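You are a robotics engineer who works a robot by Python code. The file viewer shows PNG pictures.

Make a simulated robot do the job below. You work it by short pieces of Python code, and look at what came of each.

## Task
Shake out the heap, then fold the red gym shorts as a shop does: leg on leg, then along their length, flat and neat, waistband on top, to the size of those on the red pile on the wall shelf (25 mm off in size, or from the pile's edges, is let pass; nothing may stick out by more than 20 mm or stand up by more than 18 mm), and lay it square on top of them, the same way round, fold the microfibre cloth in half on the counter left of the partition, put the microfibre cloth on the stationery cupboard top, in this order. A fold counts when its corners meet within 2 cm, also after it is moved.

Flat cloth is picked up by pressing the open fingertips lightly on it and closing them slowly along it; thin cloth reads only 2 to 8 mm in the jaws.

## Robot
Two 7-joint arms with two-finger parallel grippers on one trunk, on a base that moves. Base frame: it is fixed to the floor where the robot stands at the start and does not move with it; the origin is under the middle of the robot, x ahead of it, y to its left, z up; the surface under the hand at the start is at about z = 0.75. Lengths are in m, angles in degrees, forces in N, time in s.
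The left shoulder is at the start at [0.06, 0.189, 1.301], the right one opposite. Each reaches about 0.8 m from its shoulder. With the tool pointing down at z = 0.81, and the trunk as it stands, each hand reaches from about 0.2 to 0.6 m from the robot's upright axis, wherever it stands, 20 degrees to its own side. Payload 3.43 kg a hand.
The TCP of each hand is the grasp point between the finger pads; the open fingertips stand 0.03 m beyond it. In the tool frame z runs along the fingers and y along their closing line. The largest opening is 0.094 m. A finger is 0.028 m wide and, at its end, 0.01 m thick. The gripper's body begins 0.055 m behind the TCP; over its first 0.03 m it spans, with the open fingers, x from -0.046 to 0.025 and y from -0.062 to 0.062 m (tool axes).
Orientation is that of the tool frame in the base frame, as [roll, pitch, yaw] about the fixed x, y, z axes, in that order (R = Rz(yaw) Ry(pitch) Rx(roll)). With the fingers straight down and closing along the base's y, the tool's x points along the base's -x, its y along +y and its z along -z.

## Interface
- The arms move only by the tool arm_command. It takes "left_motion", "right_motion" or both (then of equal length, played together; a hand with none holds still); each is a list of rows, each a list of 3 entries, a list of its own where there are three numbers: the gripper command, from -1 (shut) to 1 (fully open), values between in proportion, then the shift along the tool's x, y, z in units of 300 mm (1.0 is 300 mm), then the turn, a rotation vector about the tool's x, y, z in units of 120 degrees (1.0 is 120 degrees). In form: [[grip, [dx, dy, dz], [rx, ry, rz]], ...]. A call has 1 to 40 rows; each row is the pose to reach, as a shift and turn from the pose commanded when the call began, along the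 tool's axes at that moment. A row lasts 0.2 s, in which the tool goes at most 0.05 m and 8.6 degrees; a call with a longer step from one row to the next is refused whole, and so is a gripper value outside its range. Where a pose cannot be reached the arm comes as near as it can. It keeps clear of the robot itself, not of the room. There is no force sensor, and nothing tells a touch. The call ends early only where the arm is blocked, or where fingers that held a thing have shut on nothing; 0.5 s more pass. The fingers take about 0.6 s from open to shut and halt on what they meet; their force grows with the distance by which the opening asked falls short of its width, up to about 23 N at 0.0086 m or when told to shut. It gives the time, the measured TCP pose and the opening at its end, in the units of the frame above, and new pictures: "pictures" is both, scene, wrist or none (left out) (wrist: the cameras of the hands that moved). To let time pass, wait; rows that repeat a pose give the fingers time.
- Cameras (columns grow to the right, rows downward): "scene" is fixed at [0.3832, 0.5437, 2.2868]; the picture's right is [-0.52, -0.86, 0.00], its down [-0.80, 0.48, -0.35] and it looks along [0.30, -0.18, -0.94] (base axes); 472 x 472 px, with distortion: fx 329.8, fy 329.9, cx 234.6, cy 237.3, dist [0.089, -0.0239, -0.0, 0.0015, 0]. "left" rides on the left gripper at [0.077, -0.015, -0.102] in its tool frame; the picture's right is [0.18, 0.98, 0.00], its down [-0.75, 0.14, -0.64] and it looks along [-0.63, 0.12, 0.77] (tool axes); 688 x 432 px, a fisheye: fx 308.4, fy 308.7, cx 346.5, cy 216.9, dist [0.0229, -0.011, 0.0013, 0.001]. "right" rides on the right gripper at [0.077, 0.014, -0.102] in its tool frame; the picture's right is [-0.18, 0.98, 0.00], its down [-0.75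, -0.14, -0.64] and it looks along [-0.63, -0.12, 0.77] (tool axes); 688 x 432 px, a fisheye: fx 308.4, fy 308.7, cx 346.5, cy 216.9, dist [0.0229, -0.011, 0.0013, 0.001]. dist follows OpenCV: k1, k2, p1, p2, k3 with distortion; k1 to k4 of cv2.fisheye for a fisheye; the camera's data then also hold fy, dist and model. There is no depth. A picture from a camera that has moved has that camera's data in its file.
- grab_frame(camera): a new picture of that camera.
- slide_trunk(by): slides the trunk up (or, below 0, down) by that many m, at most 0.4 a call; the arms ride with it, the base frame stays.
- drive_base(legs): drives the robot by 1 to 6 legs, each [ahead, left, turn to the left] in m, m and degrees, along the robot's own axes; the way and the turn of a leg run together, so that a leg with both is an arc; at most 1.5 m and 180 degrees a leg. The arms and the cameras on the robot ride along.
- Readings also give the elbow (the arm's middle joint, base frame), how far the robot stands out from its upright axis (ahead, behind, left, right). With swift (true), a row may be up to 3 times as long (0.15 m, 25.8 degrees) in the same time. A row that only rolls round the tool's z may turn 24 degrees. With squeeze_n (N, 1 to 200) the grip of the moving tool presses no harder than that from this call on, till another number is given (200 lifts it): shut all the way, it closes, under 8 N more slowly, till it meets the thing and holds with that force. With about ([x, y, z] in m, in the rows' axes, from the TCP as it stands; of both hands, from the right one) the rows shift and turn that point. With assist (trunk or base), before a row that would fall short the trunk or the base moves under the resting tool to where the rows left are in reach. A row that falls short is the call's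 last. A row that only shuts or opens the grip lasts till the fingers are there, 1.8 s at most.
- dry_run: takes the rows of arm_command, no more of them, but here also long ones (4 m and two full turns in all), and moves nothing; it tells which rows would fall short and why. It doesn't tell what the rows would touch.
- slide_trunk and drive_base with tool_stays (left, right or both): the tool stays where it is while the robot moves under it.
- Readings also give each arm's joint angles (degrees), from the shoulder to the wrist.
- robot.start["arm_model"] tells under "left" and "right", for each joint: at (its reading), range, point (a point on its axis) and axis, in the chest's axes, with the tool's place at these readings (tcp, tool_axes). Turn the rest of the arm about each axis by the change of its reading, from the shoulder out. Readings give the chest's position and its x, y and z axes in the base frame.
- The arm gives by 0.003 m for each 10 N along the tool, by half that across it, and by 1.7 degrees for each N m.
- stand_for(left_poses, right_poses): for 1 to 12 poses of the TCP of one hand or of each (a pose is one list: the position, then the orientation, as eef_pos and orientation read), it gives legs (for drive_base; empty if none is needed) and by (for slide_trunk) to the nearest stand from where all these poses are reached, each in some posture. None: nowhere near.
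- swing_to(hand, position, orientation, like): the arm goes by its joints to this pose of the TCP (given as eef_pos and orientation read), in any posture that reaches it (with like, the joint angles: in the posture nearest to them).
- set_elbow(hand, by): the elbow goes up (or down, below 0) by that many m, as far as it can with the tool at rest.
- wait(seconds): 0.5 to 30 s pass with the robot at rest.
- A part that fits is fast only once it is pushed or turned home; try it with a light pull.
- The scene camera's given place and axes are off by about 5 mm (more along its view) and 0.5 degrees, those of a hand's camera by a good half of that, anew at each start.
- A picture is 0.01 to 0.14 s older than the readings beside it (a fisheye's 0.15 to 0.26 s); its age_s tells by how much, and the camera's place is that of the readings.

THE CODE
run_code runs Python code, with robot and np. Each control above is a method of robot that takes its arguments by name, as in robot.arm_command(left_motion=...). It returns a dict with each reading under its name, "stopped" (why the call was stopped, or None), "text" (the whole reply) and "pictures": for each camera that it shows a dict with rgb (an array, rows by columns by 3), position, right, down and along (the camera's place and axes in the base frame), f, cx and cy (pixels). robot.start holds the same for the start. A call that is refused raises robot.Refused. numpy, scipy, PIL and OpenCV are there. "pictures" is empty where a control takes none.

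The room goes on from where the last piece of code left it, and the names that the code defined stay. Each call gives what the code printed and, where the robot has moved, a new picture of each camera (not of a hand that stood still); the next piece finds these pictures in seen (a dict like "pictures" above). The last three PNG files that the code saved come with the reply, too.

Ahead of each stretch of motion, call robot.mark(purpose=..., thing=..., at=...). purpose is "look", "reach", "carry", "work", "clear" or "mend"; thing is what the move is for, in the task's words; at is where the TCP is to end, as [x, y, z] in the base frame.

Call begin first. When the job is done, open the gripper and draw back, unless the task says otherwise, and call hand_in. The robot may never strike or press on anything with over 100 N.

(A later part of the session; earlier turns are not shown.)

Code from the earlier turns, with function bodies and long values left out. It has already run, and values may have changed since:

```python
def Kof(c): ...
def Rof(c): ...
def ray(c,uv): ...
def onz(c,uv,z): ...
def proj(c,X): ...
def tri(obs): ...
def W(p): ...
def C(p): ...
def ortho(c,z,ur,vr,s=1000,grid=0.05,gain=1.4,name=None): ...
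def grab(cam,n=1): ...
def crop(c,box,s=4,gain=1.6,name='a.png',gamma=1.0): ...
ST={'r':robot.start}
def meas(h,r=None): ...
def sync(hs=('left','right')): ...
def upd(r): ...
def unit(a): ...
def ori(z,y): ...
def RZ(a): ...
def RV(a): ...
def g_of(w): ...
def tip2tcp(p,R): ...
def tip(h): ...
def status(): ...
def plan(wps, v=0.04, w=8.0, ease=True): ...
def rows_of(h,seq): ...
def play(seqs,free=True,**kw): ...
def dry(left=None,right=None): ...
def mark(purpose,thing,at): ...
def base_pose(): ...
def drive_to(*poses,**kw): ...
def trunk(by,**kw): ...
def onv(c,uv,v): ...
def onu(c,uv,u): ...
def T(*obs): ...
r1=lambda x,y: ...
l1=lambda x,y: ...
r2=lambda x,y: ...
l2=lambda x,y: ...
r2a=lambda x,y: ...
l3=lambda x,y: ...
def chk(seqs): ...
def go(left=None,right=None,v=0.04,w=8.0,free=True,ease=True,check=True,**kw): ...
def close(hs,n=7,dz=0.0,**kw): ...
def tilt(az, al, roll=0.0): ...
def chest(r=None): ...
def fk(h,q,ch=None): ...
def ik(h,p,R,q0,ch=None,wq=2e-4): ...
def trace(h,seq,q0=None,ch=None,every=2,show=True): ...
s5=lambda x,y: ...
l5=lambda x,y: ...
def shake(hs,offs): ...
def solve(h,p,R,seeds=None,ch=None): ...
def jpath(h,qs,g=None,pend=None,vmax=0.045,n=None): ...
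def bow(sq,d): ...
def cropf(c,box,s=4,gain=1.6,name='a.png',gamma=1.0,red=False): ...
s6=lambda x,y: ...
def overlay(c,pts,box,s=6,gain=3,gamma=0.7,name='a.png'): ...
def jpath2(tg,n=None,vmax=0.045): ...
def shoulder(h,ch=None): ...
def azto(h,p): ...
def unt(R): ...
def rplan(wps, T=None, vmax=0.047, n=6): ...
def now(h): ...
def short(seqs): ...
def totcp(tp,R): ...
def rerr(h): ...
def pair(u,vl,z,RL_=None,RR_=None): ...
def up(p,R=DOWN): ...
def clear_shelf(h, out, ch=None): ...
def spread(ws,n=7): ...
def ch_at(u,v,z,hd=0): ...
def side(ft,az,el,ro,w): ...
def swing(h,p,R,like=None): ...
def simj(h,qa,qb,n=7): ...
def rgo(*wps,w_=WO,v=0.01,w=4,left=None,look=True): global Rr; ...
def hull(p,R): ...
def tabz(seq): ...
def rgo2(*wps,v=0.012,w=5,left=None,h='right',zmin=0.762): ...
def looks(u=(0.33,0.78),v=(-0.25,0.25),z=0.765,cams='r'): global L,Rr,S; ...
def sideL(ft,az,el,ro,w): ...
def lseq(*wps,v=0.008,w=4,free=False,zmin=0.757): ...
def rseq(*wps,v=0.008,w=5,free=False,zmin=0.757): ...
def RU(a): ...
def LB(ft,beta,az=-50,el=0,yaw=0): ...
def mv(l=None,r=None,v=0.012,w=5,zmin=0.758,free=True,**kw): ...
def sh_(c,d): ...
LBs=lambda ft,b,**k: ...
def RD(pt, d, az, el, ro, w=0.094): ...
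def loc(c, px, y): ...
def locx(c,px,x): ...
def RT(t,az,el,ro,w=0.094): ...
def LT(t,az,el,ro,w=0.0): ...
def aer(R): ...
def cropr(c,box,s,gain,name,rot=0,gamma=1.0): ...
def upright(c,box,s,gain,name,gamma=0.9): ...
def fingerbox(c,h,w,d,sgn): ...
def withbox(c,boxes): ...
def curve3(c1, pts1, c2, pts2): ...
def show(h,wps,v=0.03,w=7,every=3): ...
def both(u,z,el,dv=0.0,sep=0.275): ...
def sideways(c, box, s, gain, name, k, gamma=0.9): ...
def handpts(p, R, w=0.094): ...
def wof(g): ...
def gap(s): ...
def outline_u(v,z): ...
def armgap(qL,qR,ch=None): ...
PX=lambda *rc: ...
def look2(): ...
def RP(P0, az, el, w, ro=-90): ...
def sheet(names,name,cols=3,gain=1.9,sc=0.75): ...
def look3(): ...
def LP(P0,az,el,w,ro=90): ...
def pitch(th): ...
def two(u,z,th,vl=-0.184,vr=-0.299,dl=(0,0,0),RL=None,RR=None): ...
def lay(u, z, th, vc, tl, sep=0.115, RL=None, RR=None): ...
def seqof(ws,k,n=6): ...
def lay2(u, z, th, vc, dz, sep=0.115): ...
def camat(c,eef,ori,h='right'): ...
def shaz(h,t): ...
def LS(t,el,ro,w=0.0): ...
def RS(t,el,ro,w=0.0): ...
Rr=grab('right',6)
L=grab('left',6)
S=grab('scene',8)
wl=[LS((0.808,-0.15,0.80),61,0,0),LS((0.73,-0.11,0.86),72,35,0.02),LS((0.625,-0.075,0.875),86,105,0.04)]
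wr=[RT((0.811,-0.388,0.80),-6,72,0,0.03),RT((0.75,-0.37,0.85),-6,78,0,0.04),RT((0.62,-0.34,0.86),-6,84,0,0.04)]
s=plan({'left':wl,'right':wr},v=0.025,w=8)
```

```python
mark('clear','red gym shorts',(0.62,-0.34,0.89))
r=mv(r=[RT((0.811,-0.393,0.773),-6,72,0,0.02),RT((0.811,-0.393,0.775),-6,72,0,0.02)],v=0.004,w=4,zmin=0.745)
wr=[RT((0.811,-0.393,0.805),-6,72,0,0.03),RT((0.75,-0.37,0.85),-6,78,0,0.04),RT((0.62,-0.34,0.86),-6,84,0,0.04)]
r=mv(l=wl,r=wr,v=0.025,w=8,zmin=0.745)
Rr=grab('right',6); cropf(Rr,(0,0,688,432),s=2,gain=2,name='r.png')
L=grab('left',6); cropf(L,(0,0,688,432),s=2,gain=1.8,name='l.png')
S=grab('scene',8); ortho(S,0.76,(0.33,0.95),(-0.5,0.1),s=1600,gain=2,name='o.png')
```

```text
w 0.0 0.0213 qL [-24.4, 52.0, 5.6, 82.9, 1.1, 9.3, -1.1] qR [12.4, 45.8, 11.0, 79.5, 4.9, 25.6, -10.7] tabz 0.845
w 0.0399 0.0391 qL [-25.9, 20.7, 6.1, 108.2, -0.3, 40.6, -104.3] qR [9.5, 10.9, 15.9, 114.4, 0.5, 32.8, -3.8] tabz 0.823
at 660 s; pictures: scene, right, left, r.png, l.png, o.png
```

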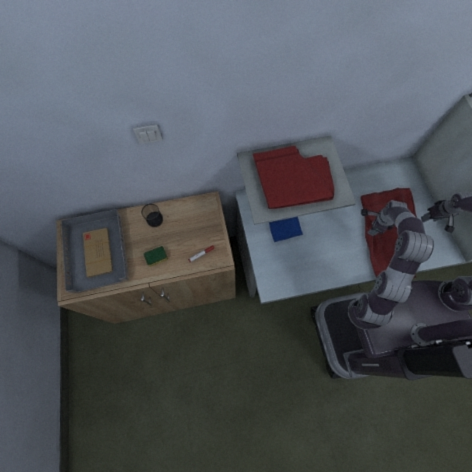

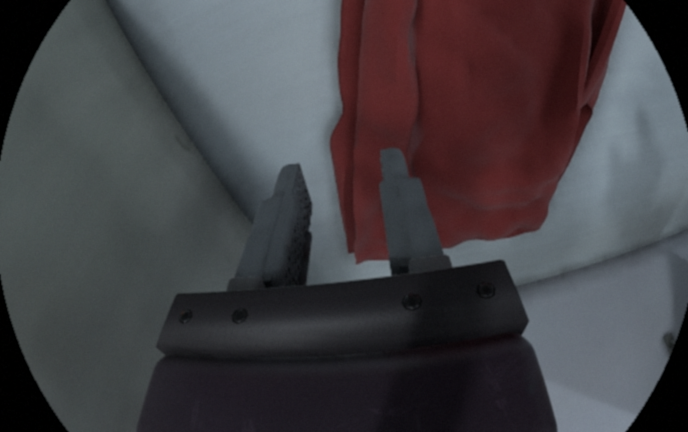

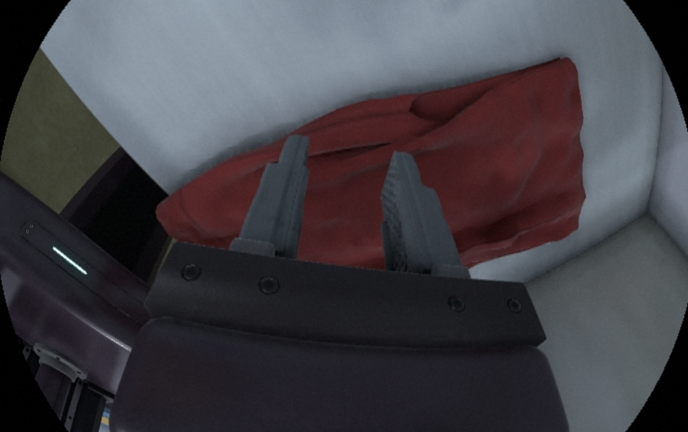

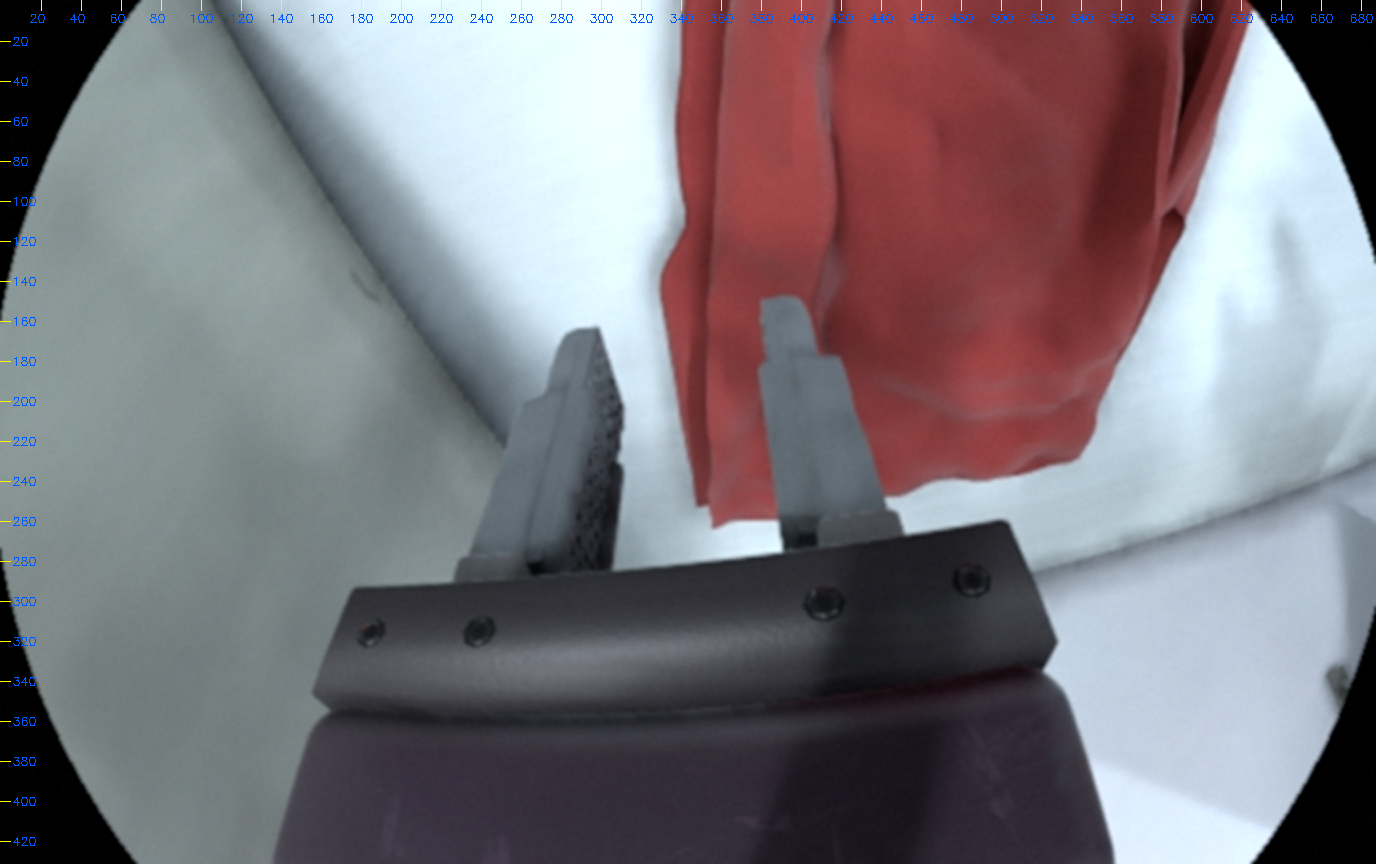

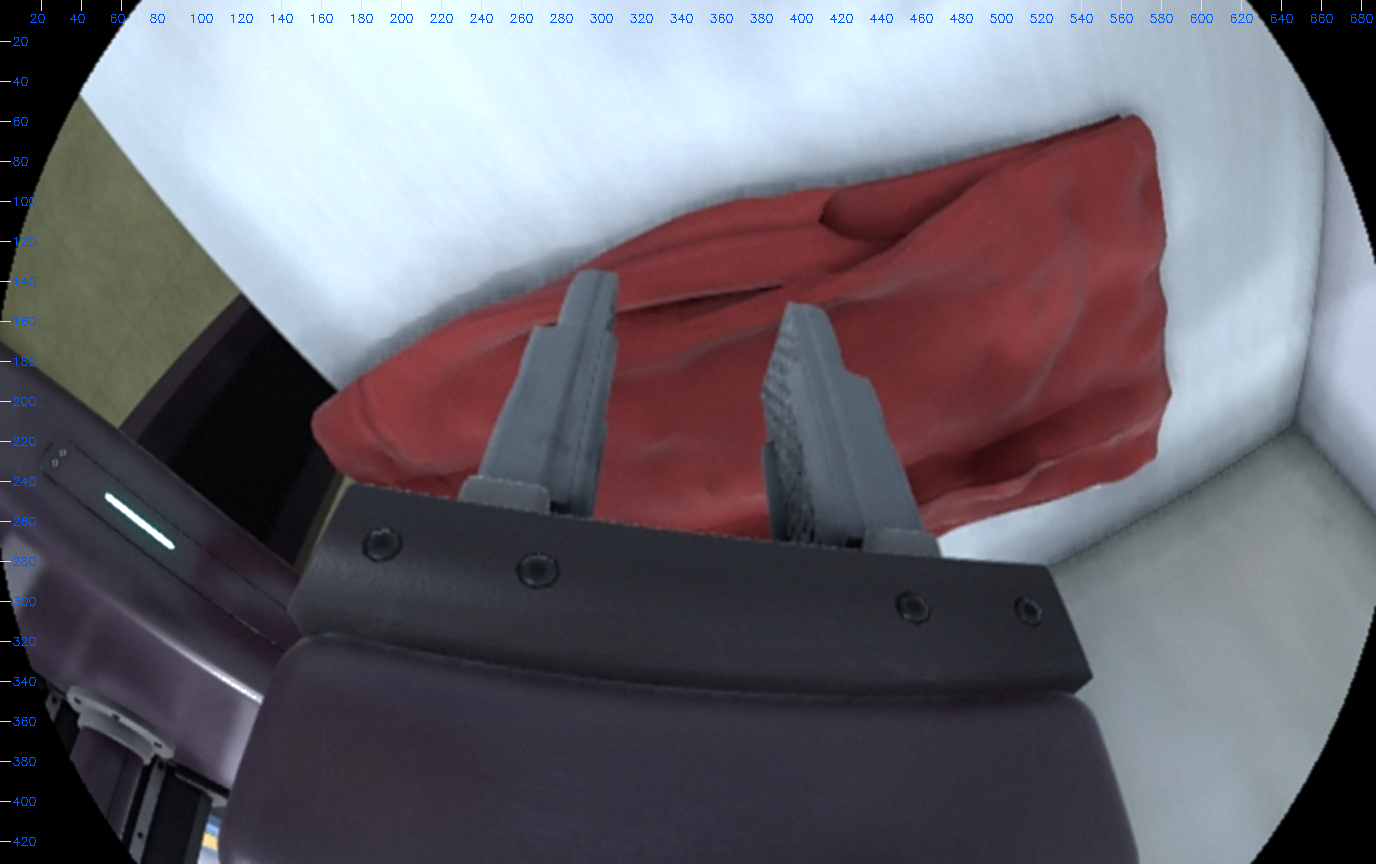

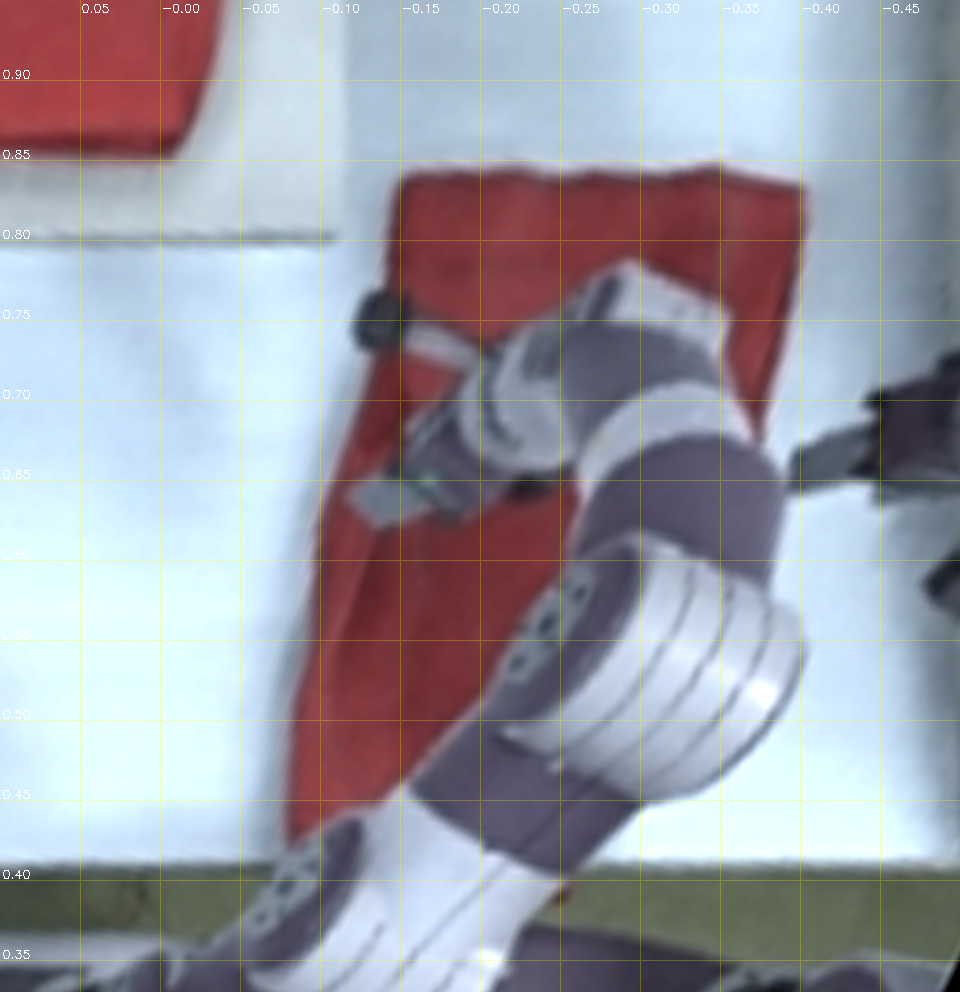

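```python
status()
Rr=grab('right',8); L=grab('left',8)
ortho(Rr,0.765,(0.5,0.9),(-0.44,-0.04),s=2800,gain=2,name='or.png')
ortho(L,0.765,(0.35,0.9),(-0.42,0.0),s=2200,gain=2,name='ol.png')
cropf(L,(140,40,600,280),s=3,gain=2.2,name='l.png')
```

```text
t 660.0 stopped None base [ 0.2101 -0.0931] 0.2 chest z 1.0017
  left tcp [ 0.6226 -0.0745  0.9045] tip [ 0.6247 -0.0755  0.8746] z [ 0.07 -0.03 -1.  ] y [ 0.76 -0.65  0.07] w 0.0399 err [0. 0. 0.] 
      q [-25.9, 20.7, 6.1, 108.2, -0.3, 40.6, -104.3] elb [0.412 0.027 1.277]
  right tcp [ 0.6168 -0.3389  0.8898] tip [ 0.6199 -0.3393  0.86  ] z [ 0.1  -0.01 -0.99] y [ 0.11  0.99 -0.  ] w 0.0391 err [0. 0. 0.] 
      q [9.5, 10.9, 15.9, 114.4, 0.5, 32.8, -3.8] elb [ 0.401 -0.304  1.284]
at 660 s; pictures: or.png, ol.png, l.png
```

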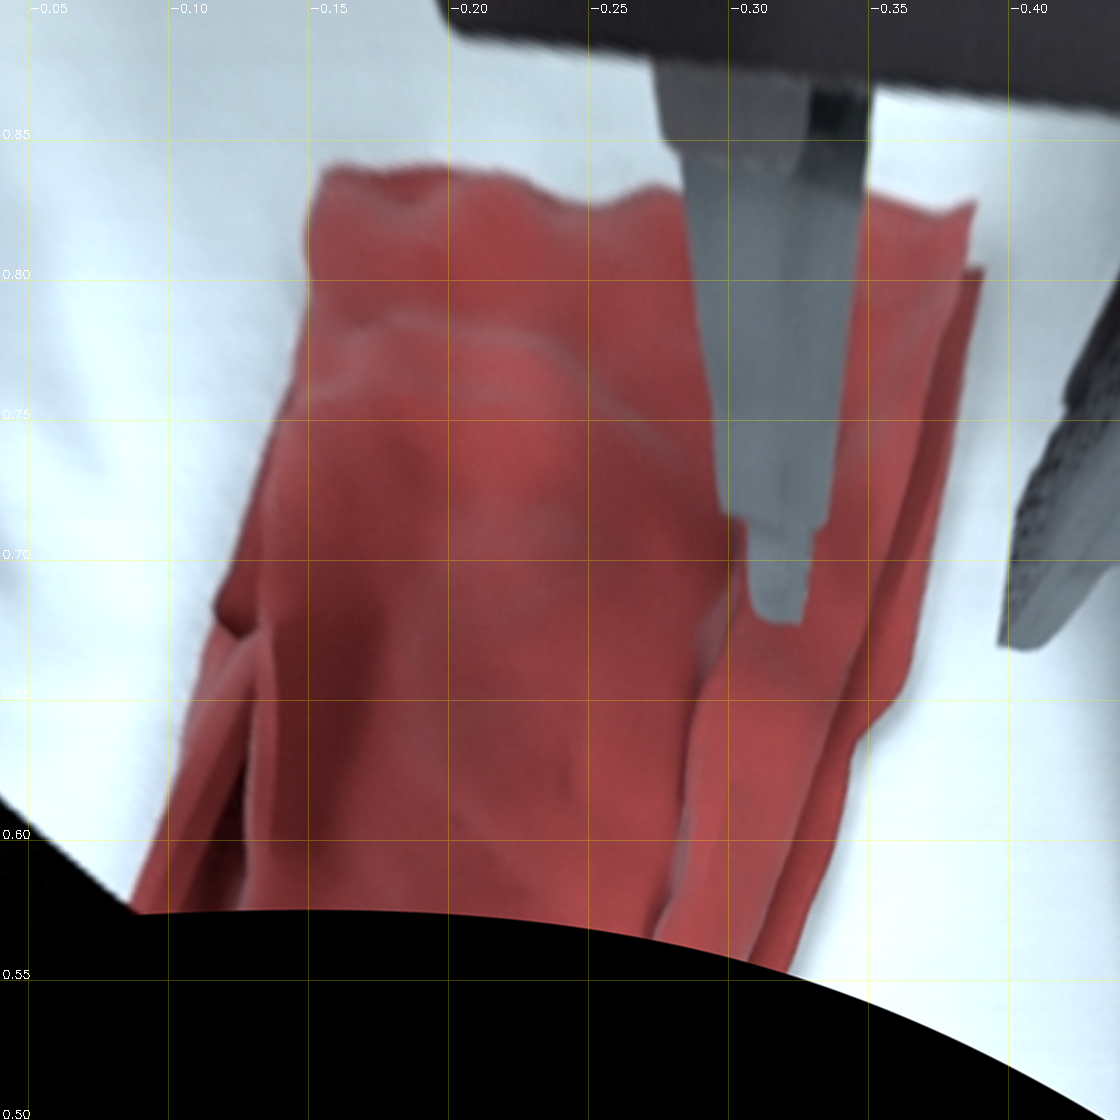

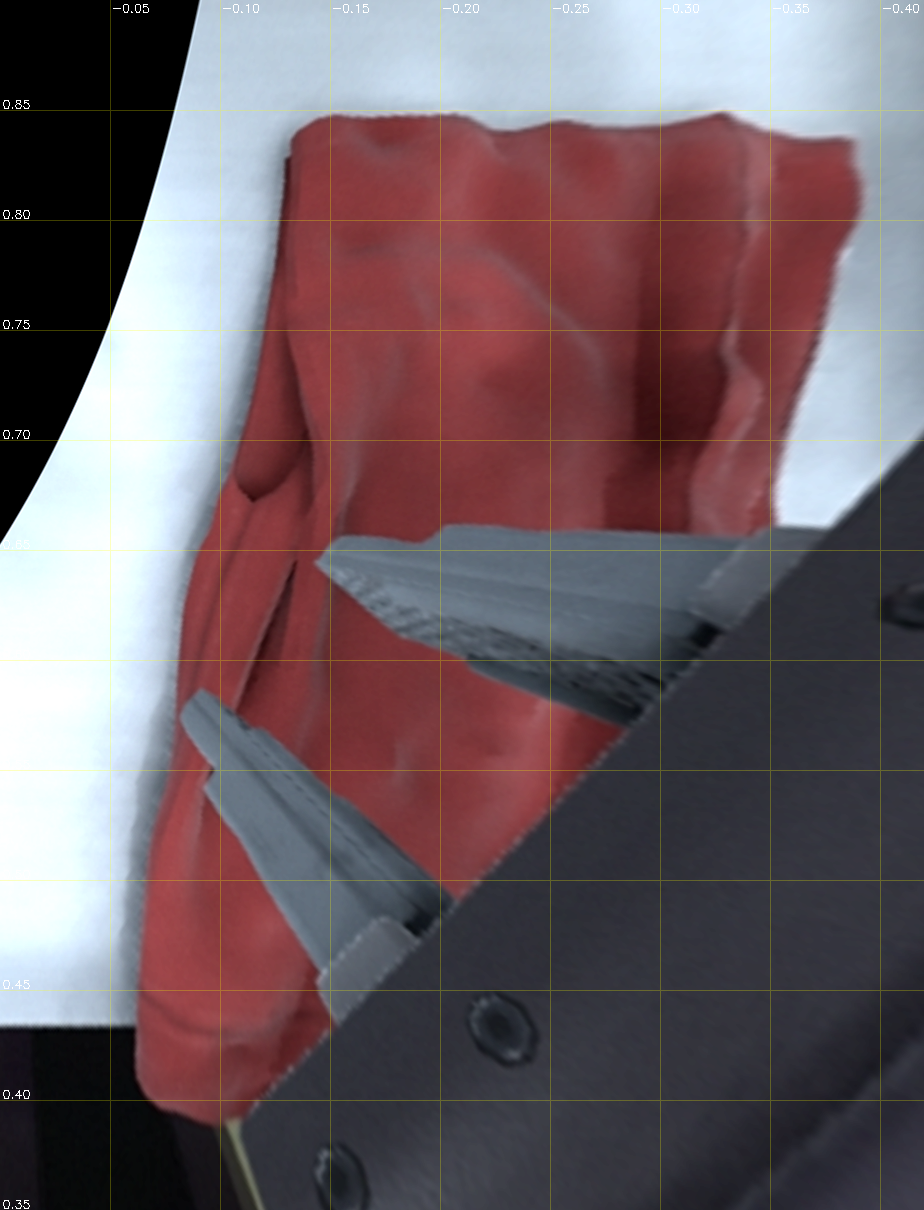

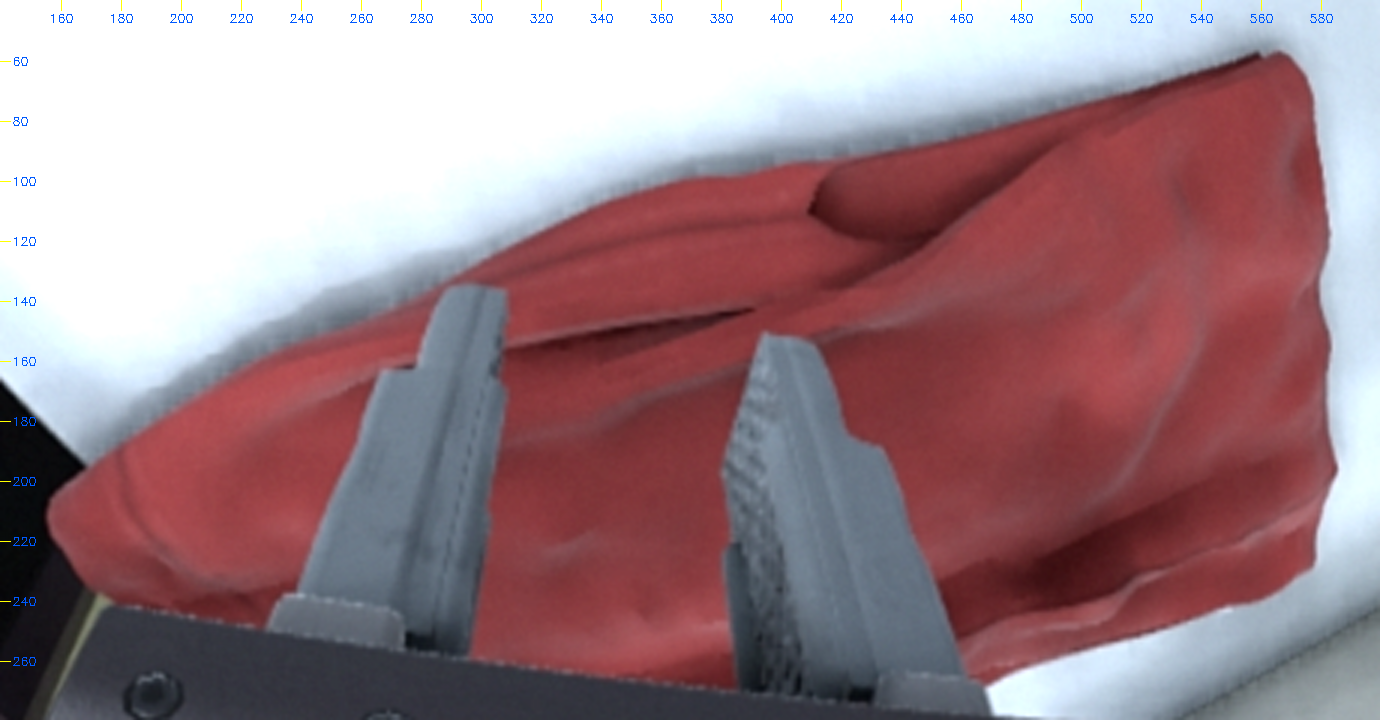

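```python
cropf(Rr,(500,0,660,250),s=5,gain=2.4,name='r.png')
cropf(Rr,(310,0,470,280),s=4.5,gain=2.2,name='r2.png')
print('crotch',T((L,(409,110)),(Rr,(585,105))))
print('upper outer corner',T((L,(578,228)),(Rr,(356,263))))
print('inner corner',T((L,(566,57)),(Rr,(539,229))))
S=grab('scene',10)
```

```text
crotch (array([ 0.6754, -0.1194,  0.7572]), [0.0027, 0.0027])
upper outer corner (array([ 0.8384, -0.3912,  0.7597]), [0.0029, 0.0029])
inner corner (array([ 0.8542, -0.1443,  0.7495]), [0.0049, 0.0049])
at 660 s; pictures: r.png, r2.png
```

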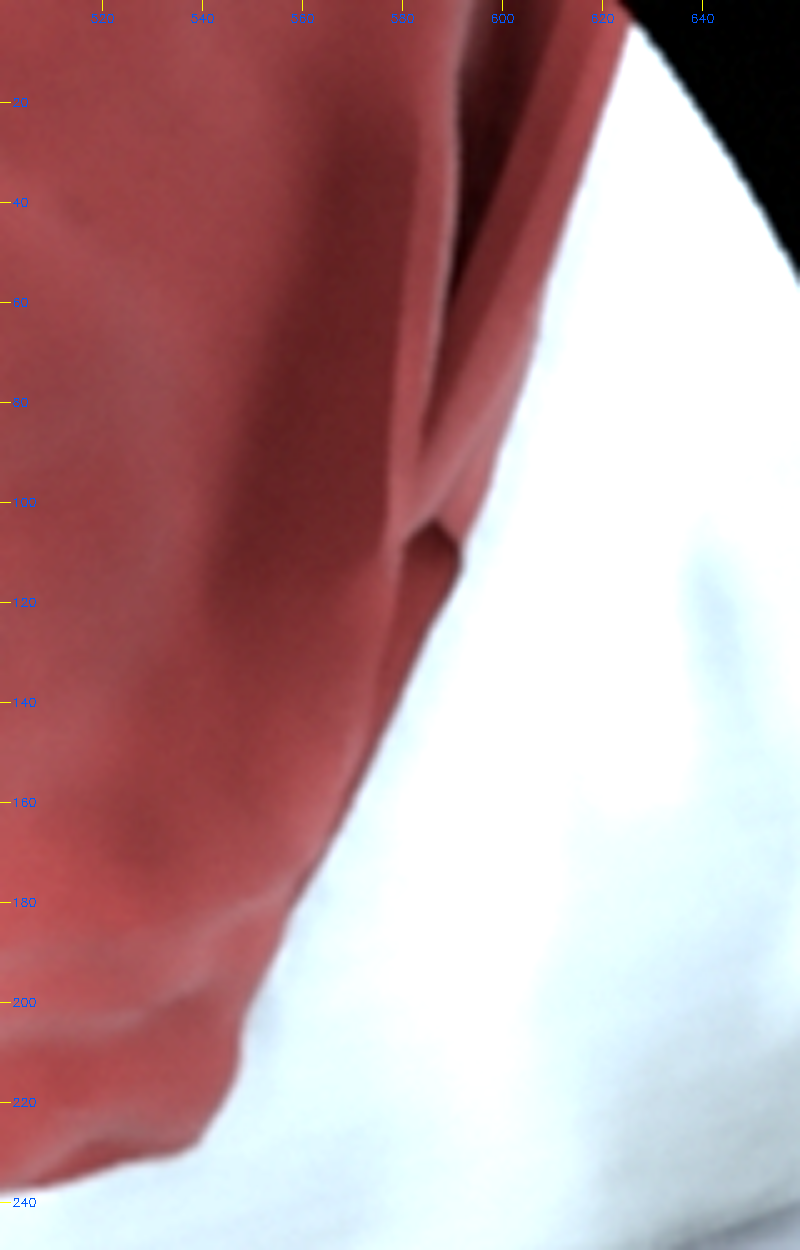

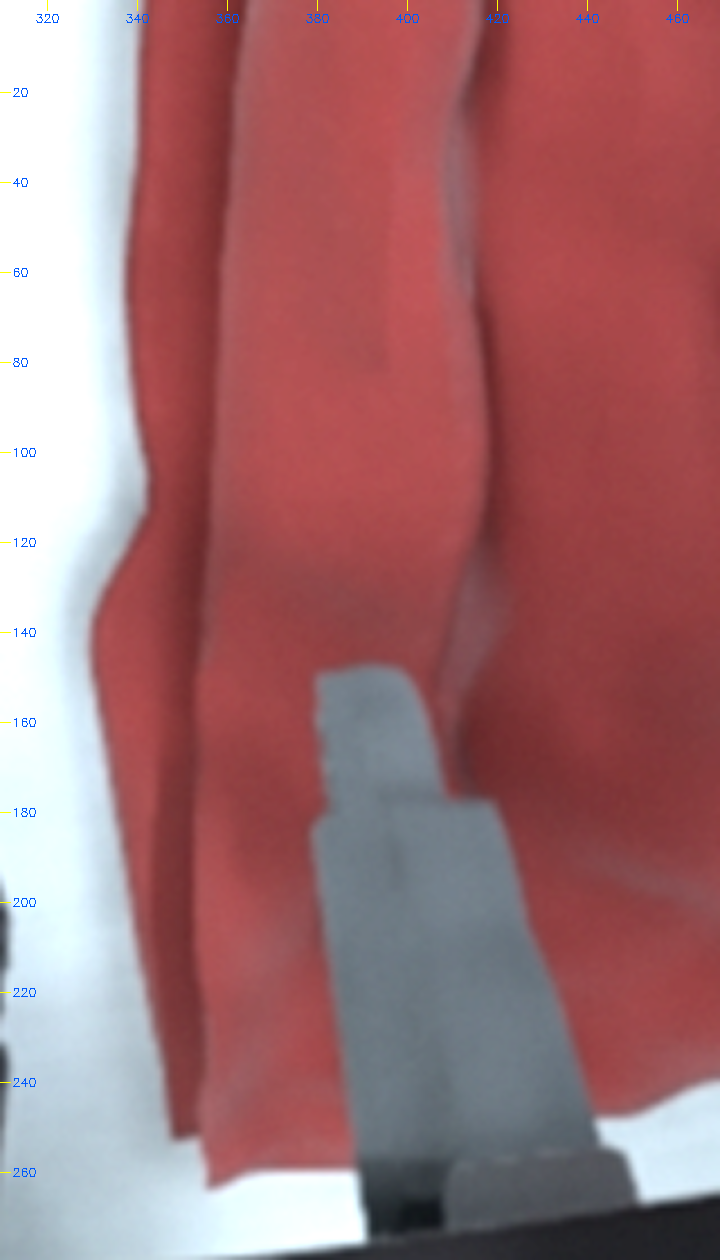

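```python
wl=[LS((0.55,-0.20,0.83),86,105,0.0),LS((0.52,-0.235,0.79),86,105,0.0)]
wr=[RT((0.69,-0.366,0.82),-9,85,0,0.0),RT((0.725,-0.378,0.785),-11,86,0,0.0)]
s1=show('left',wl,v=0.025,w=8,every=3); s2=show('right',wr,v=0.025,w=8,every=3)
s=plan({'left':wl,'right':wr},v=0.025,w=8); print(gap(s))
assert gap(s).min()>0.04
mark('mend','red gym shorts',(0.723,-0.378,0.815))
r=mv(l=wl,r=wr,v=0.025,w=8,zmin=0.745)
Rr=grab('right',6); cropf(Rr,(0,0,688,432),s=2,gain=2,name='r.png')
L=grab('left',6); cropf(L,(0,0,688,432),s=2,gain=1.8,name='l.png')
ortho(Rr,0.753,(0.62,0.88),(-0.44,-0.24),s=4000,gain=2,name='or.png')
```

```text
left rows 9 short []
0 [ -27.   21.    6.  108.   -0.   41. -104.] err 0.000 0.0 elb [0.41 0.02 1.28] wr [ 0.6  -0.08  1.11]
3 [ -39.   24.    7.  107.   -0.   38. -103.] err 0.000 0.0 elb [ 0.41 -0.01  1.27] wr [ 0.57 -0.15  1.09]
6 [ -49.   29.    9.  104.   -0.   33. -104.] err 0.000 0.0 elb [ 0.4  -0.06  1.24] wr [ 0.53 -0.2   1.05]
8 [ -53.   32.   10.  103.   -0.   30. -105.] err 0.000 0.0 elb [ 0.4  -0.08  1.23] wr [ 0.51 -0.22  1.02]
shelf 0.141
right rows 6 short []
0 [ 10.  13.  16. 112.   1.  33.  -4.] err 0.000 0.0 elb [ 0.41 -0.31  1.28] wr [ 0.61 -0.34  1.09]
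3 [12. 31. 14. 95.  0. 36. -3.] err 0.000 0.0 elb [ 0.48 -0.32  1.23] wr [ 0.68 -0.37  1.05]
5 [12. 38. 13. 88.  0. 37. -1.] err 0.000 0.0 elb [ 0.51 -0.33  1.2 ] wr [ 0.71 -0.37  1.02]
shelf 0.391
[0.121 0.097 0.081 0.077 0.06  0.062 0.065 0.072 0.078]
w 0.0 0.0 qL [-52.8, 31.6, 11.4, 102.9, 0.0, 30.4, -104.9] qR [11.9, 37.5, 13.3, 87.7, 0.1, 37.1, -1.1] tabz 0.868
at 663 s; pictures: scene, right, left, r.png, l.png, or.png
```

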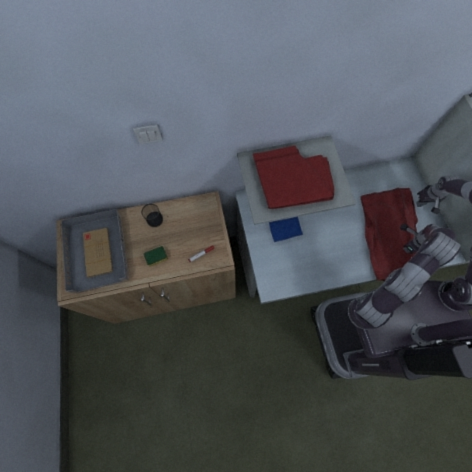

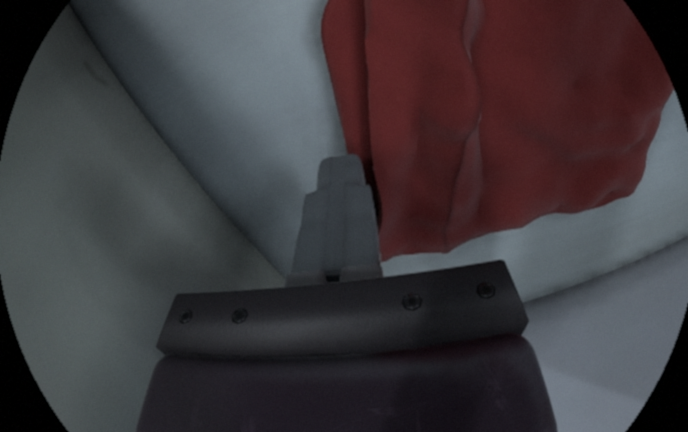

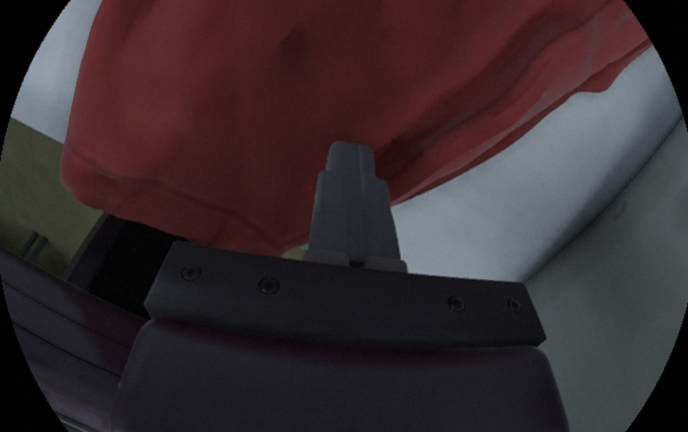

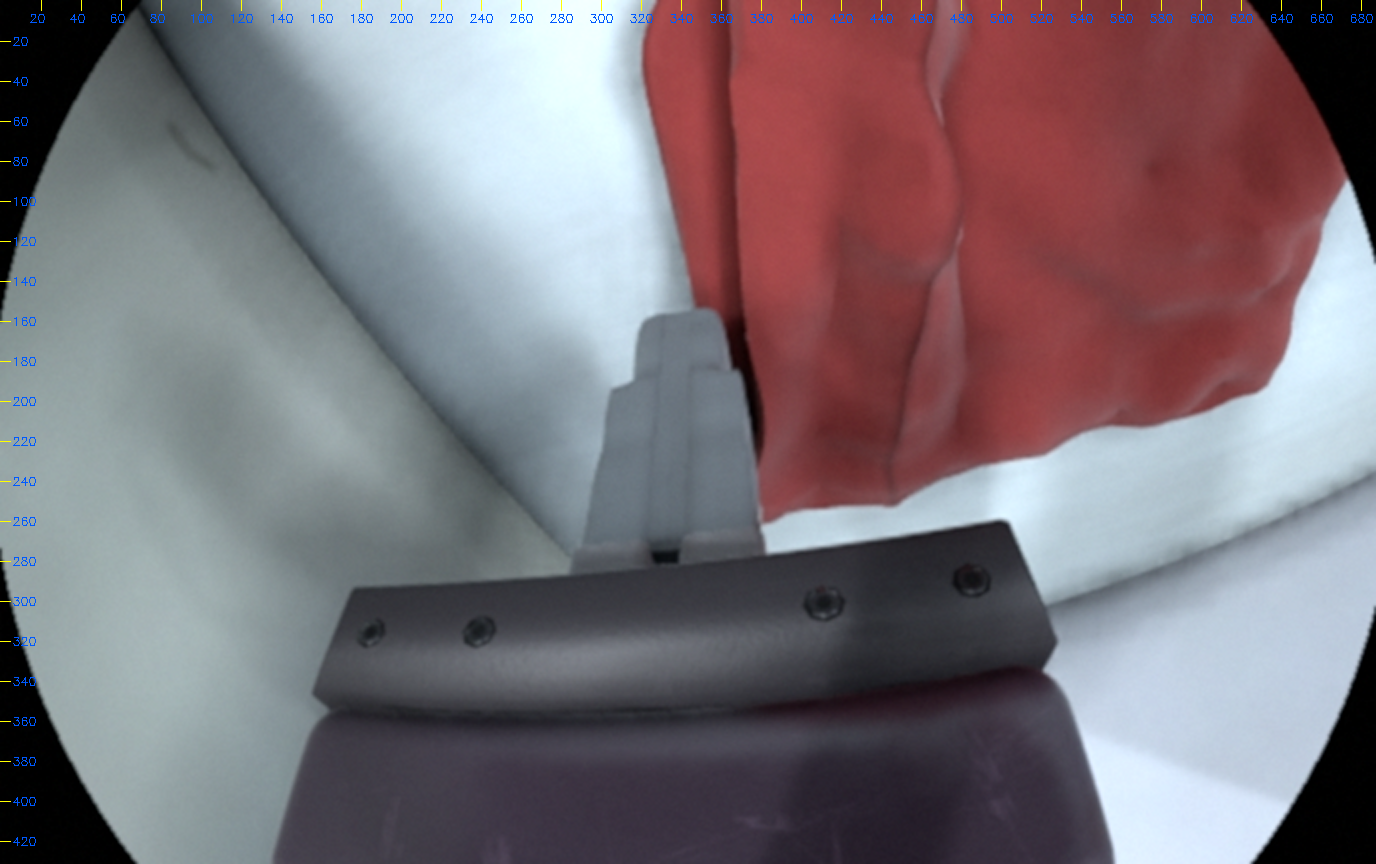

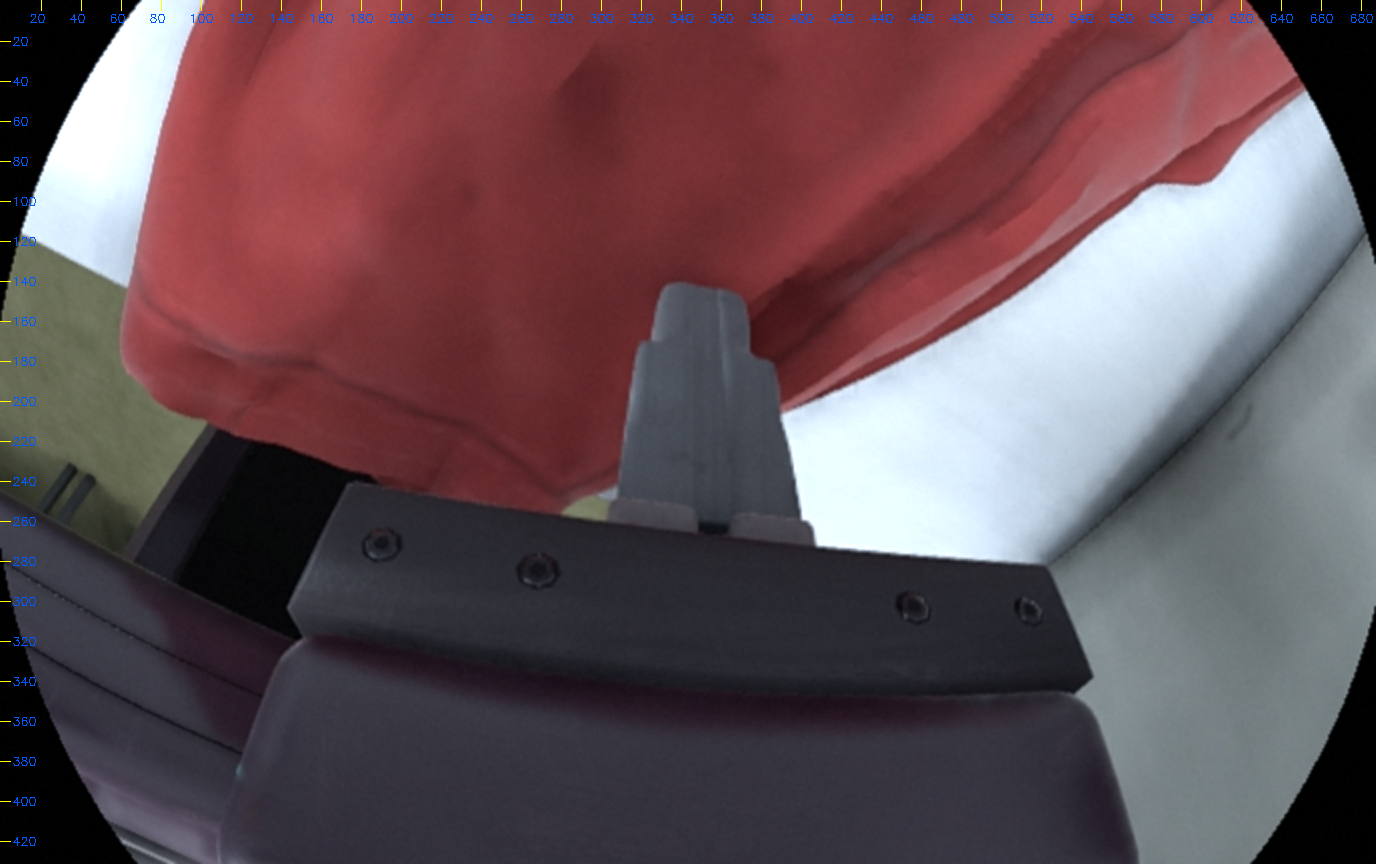

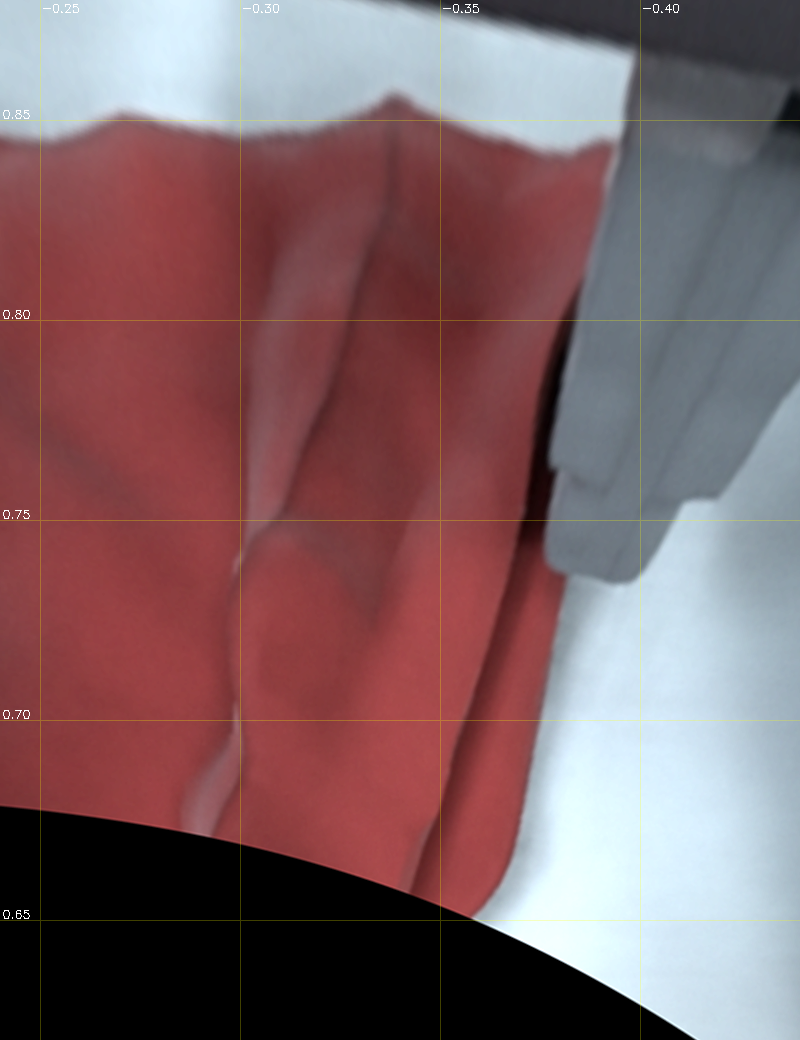

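```python
mark('mend','red gym shorts',(0.703,-0.372,0.783))
r=mv(l=[LS((0.52,-0.225,0.77),86,105,0.0),LS((0.52,-0.225,0.757),86,105,0.0)],r=[RT((0.706,-0.373,0.772),-11,86,0,0.0),RT((0.705,-0.372,0.7525),-11,86,0,0.0)],v=[0.012,0.008],w=8,zmin=0.74,free=False); print(ST['err'])
Rr=grab('right',6); cropf(Rr,(0,0,688,432),s=2,gain=2,name='r.png')
L=grab('left',6); cropf(L,(0,0,688,432),s=2,gain=1.8,name='l.png')
```

```text
w 0.0 0.0 qL [-52.2, 33.8, 14.2, 103.7, 0.1, 24.1, -104.5] qR [11.6, 37.3, 17.0, 91.6, 0.1, 29.9, -0.9] tabz 0.836
{'left': array([-0.0007, -0.0003,  0.0005]), 'right': array([-0.0001,  0.0001,  0.0005])}
at 664 s; pictures: scene, right, left, r.png, l.png
```

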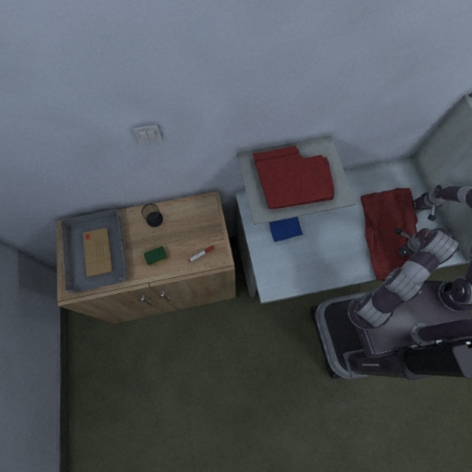

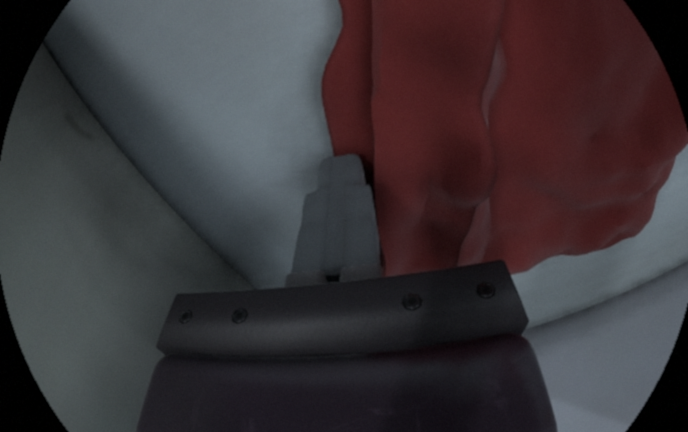

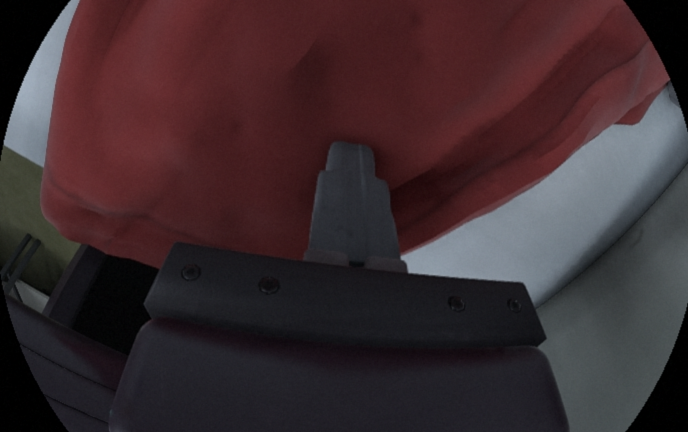

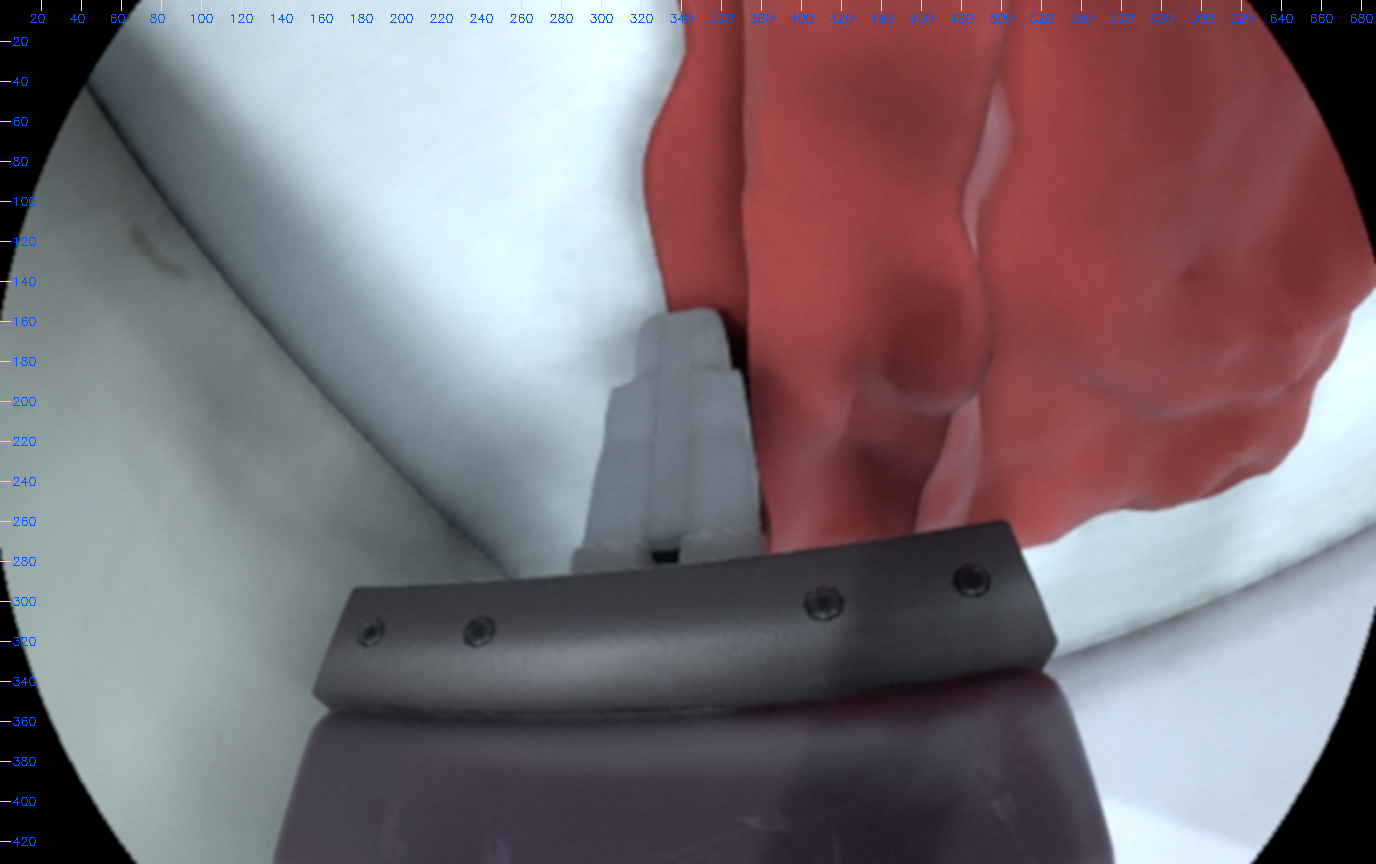

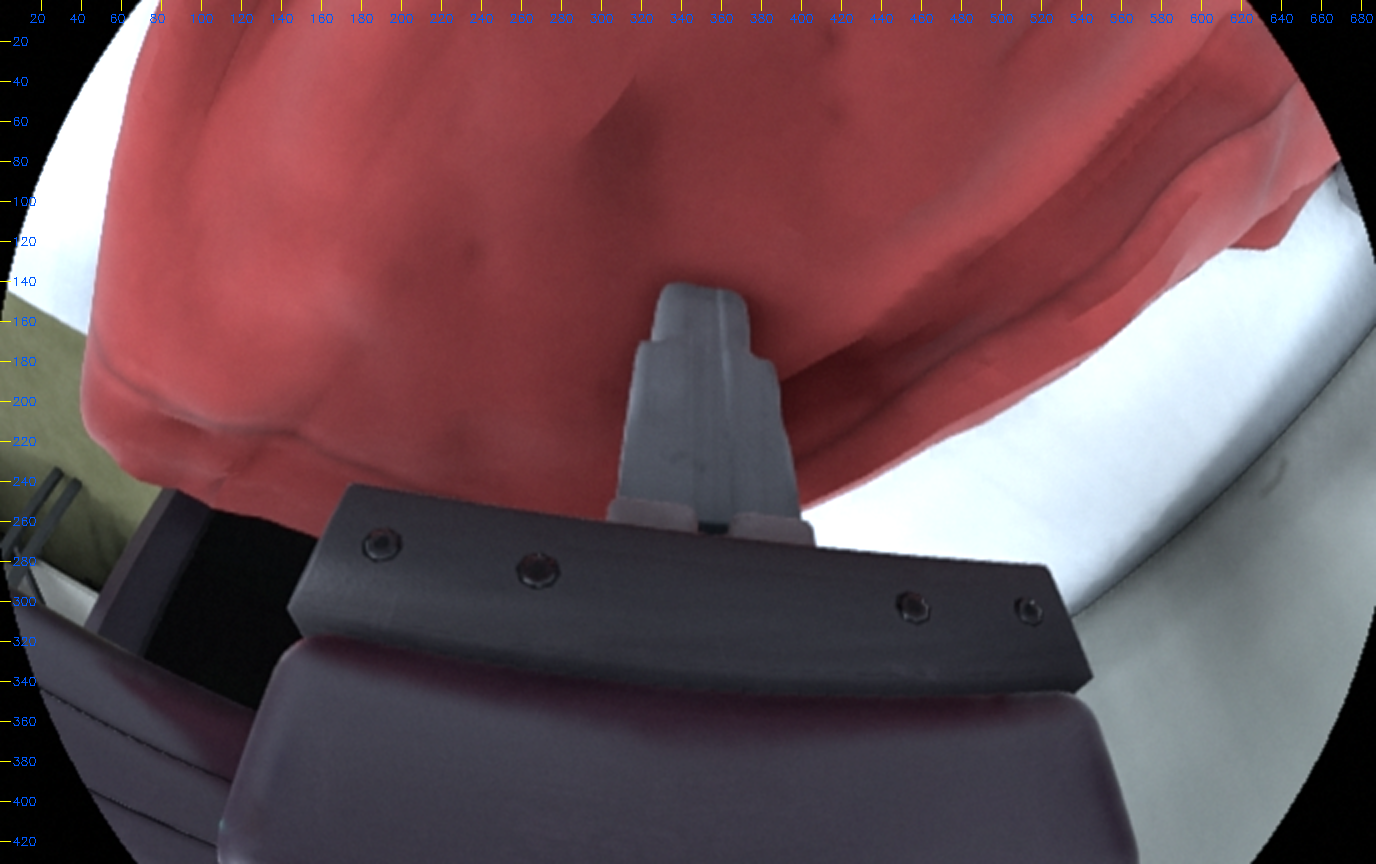

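```python
mark('mend','red gym shorts',(0.723,-0.378,0.781))
r=mv(l=[LS((0.52,-0.225,0.755),86,105,0.0),LS((0.52,-0.225,0.755),86,105,0.0)],r=[RT((0.705,-0.372,0.7512),-11,86,0,0.0),RT((0.725,-0.378,0.7512),-11,86,0,0.0)],v=[0.003,0.005],w=8,zmin=0.74,free=False); print(ST['err'])
Rr=grab('right',6); cropf(Rr,(0,0,688,432),s=2,gain=2,name='r.png')
L=grab('left',6); cropf(L,(0,0,688,432),s=2,gain=1.8,name='l.png')
S=grab('scene',8); ortho(S,0.76,(0.33,0.95),(-0.5,0.1),s=1600,gain=2,name='o.png')
```

```text
w 0.0 0.0 qL [-52.2, 33.8, 14.3, 103.8, 0.1, 23.8, -104.6] qR [11.9, 41.1, 15.1, 86.3, 0.2, 33.5, -1.2] tabz 0.834
{'left': array([-0.0005,  0.    ,  0.0015]), 'right': array([ 0.0001, -0.    , -0.    ])}
at 665 s; pictures: scene, right, r.png, l.png, o.png
```

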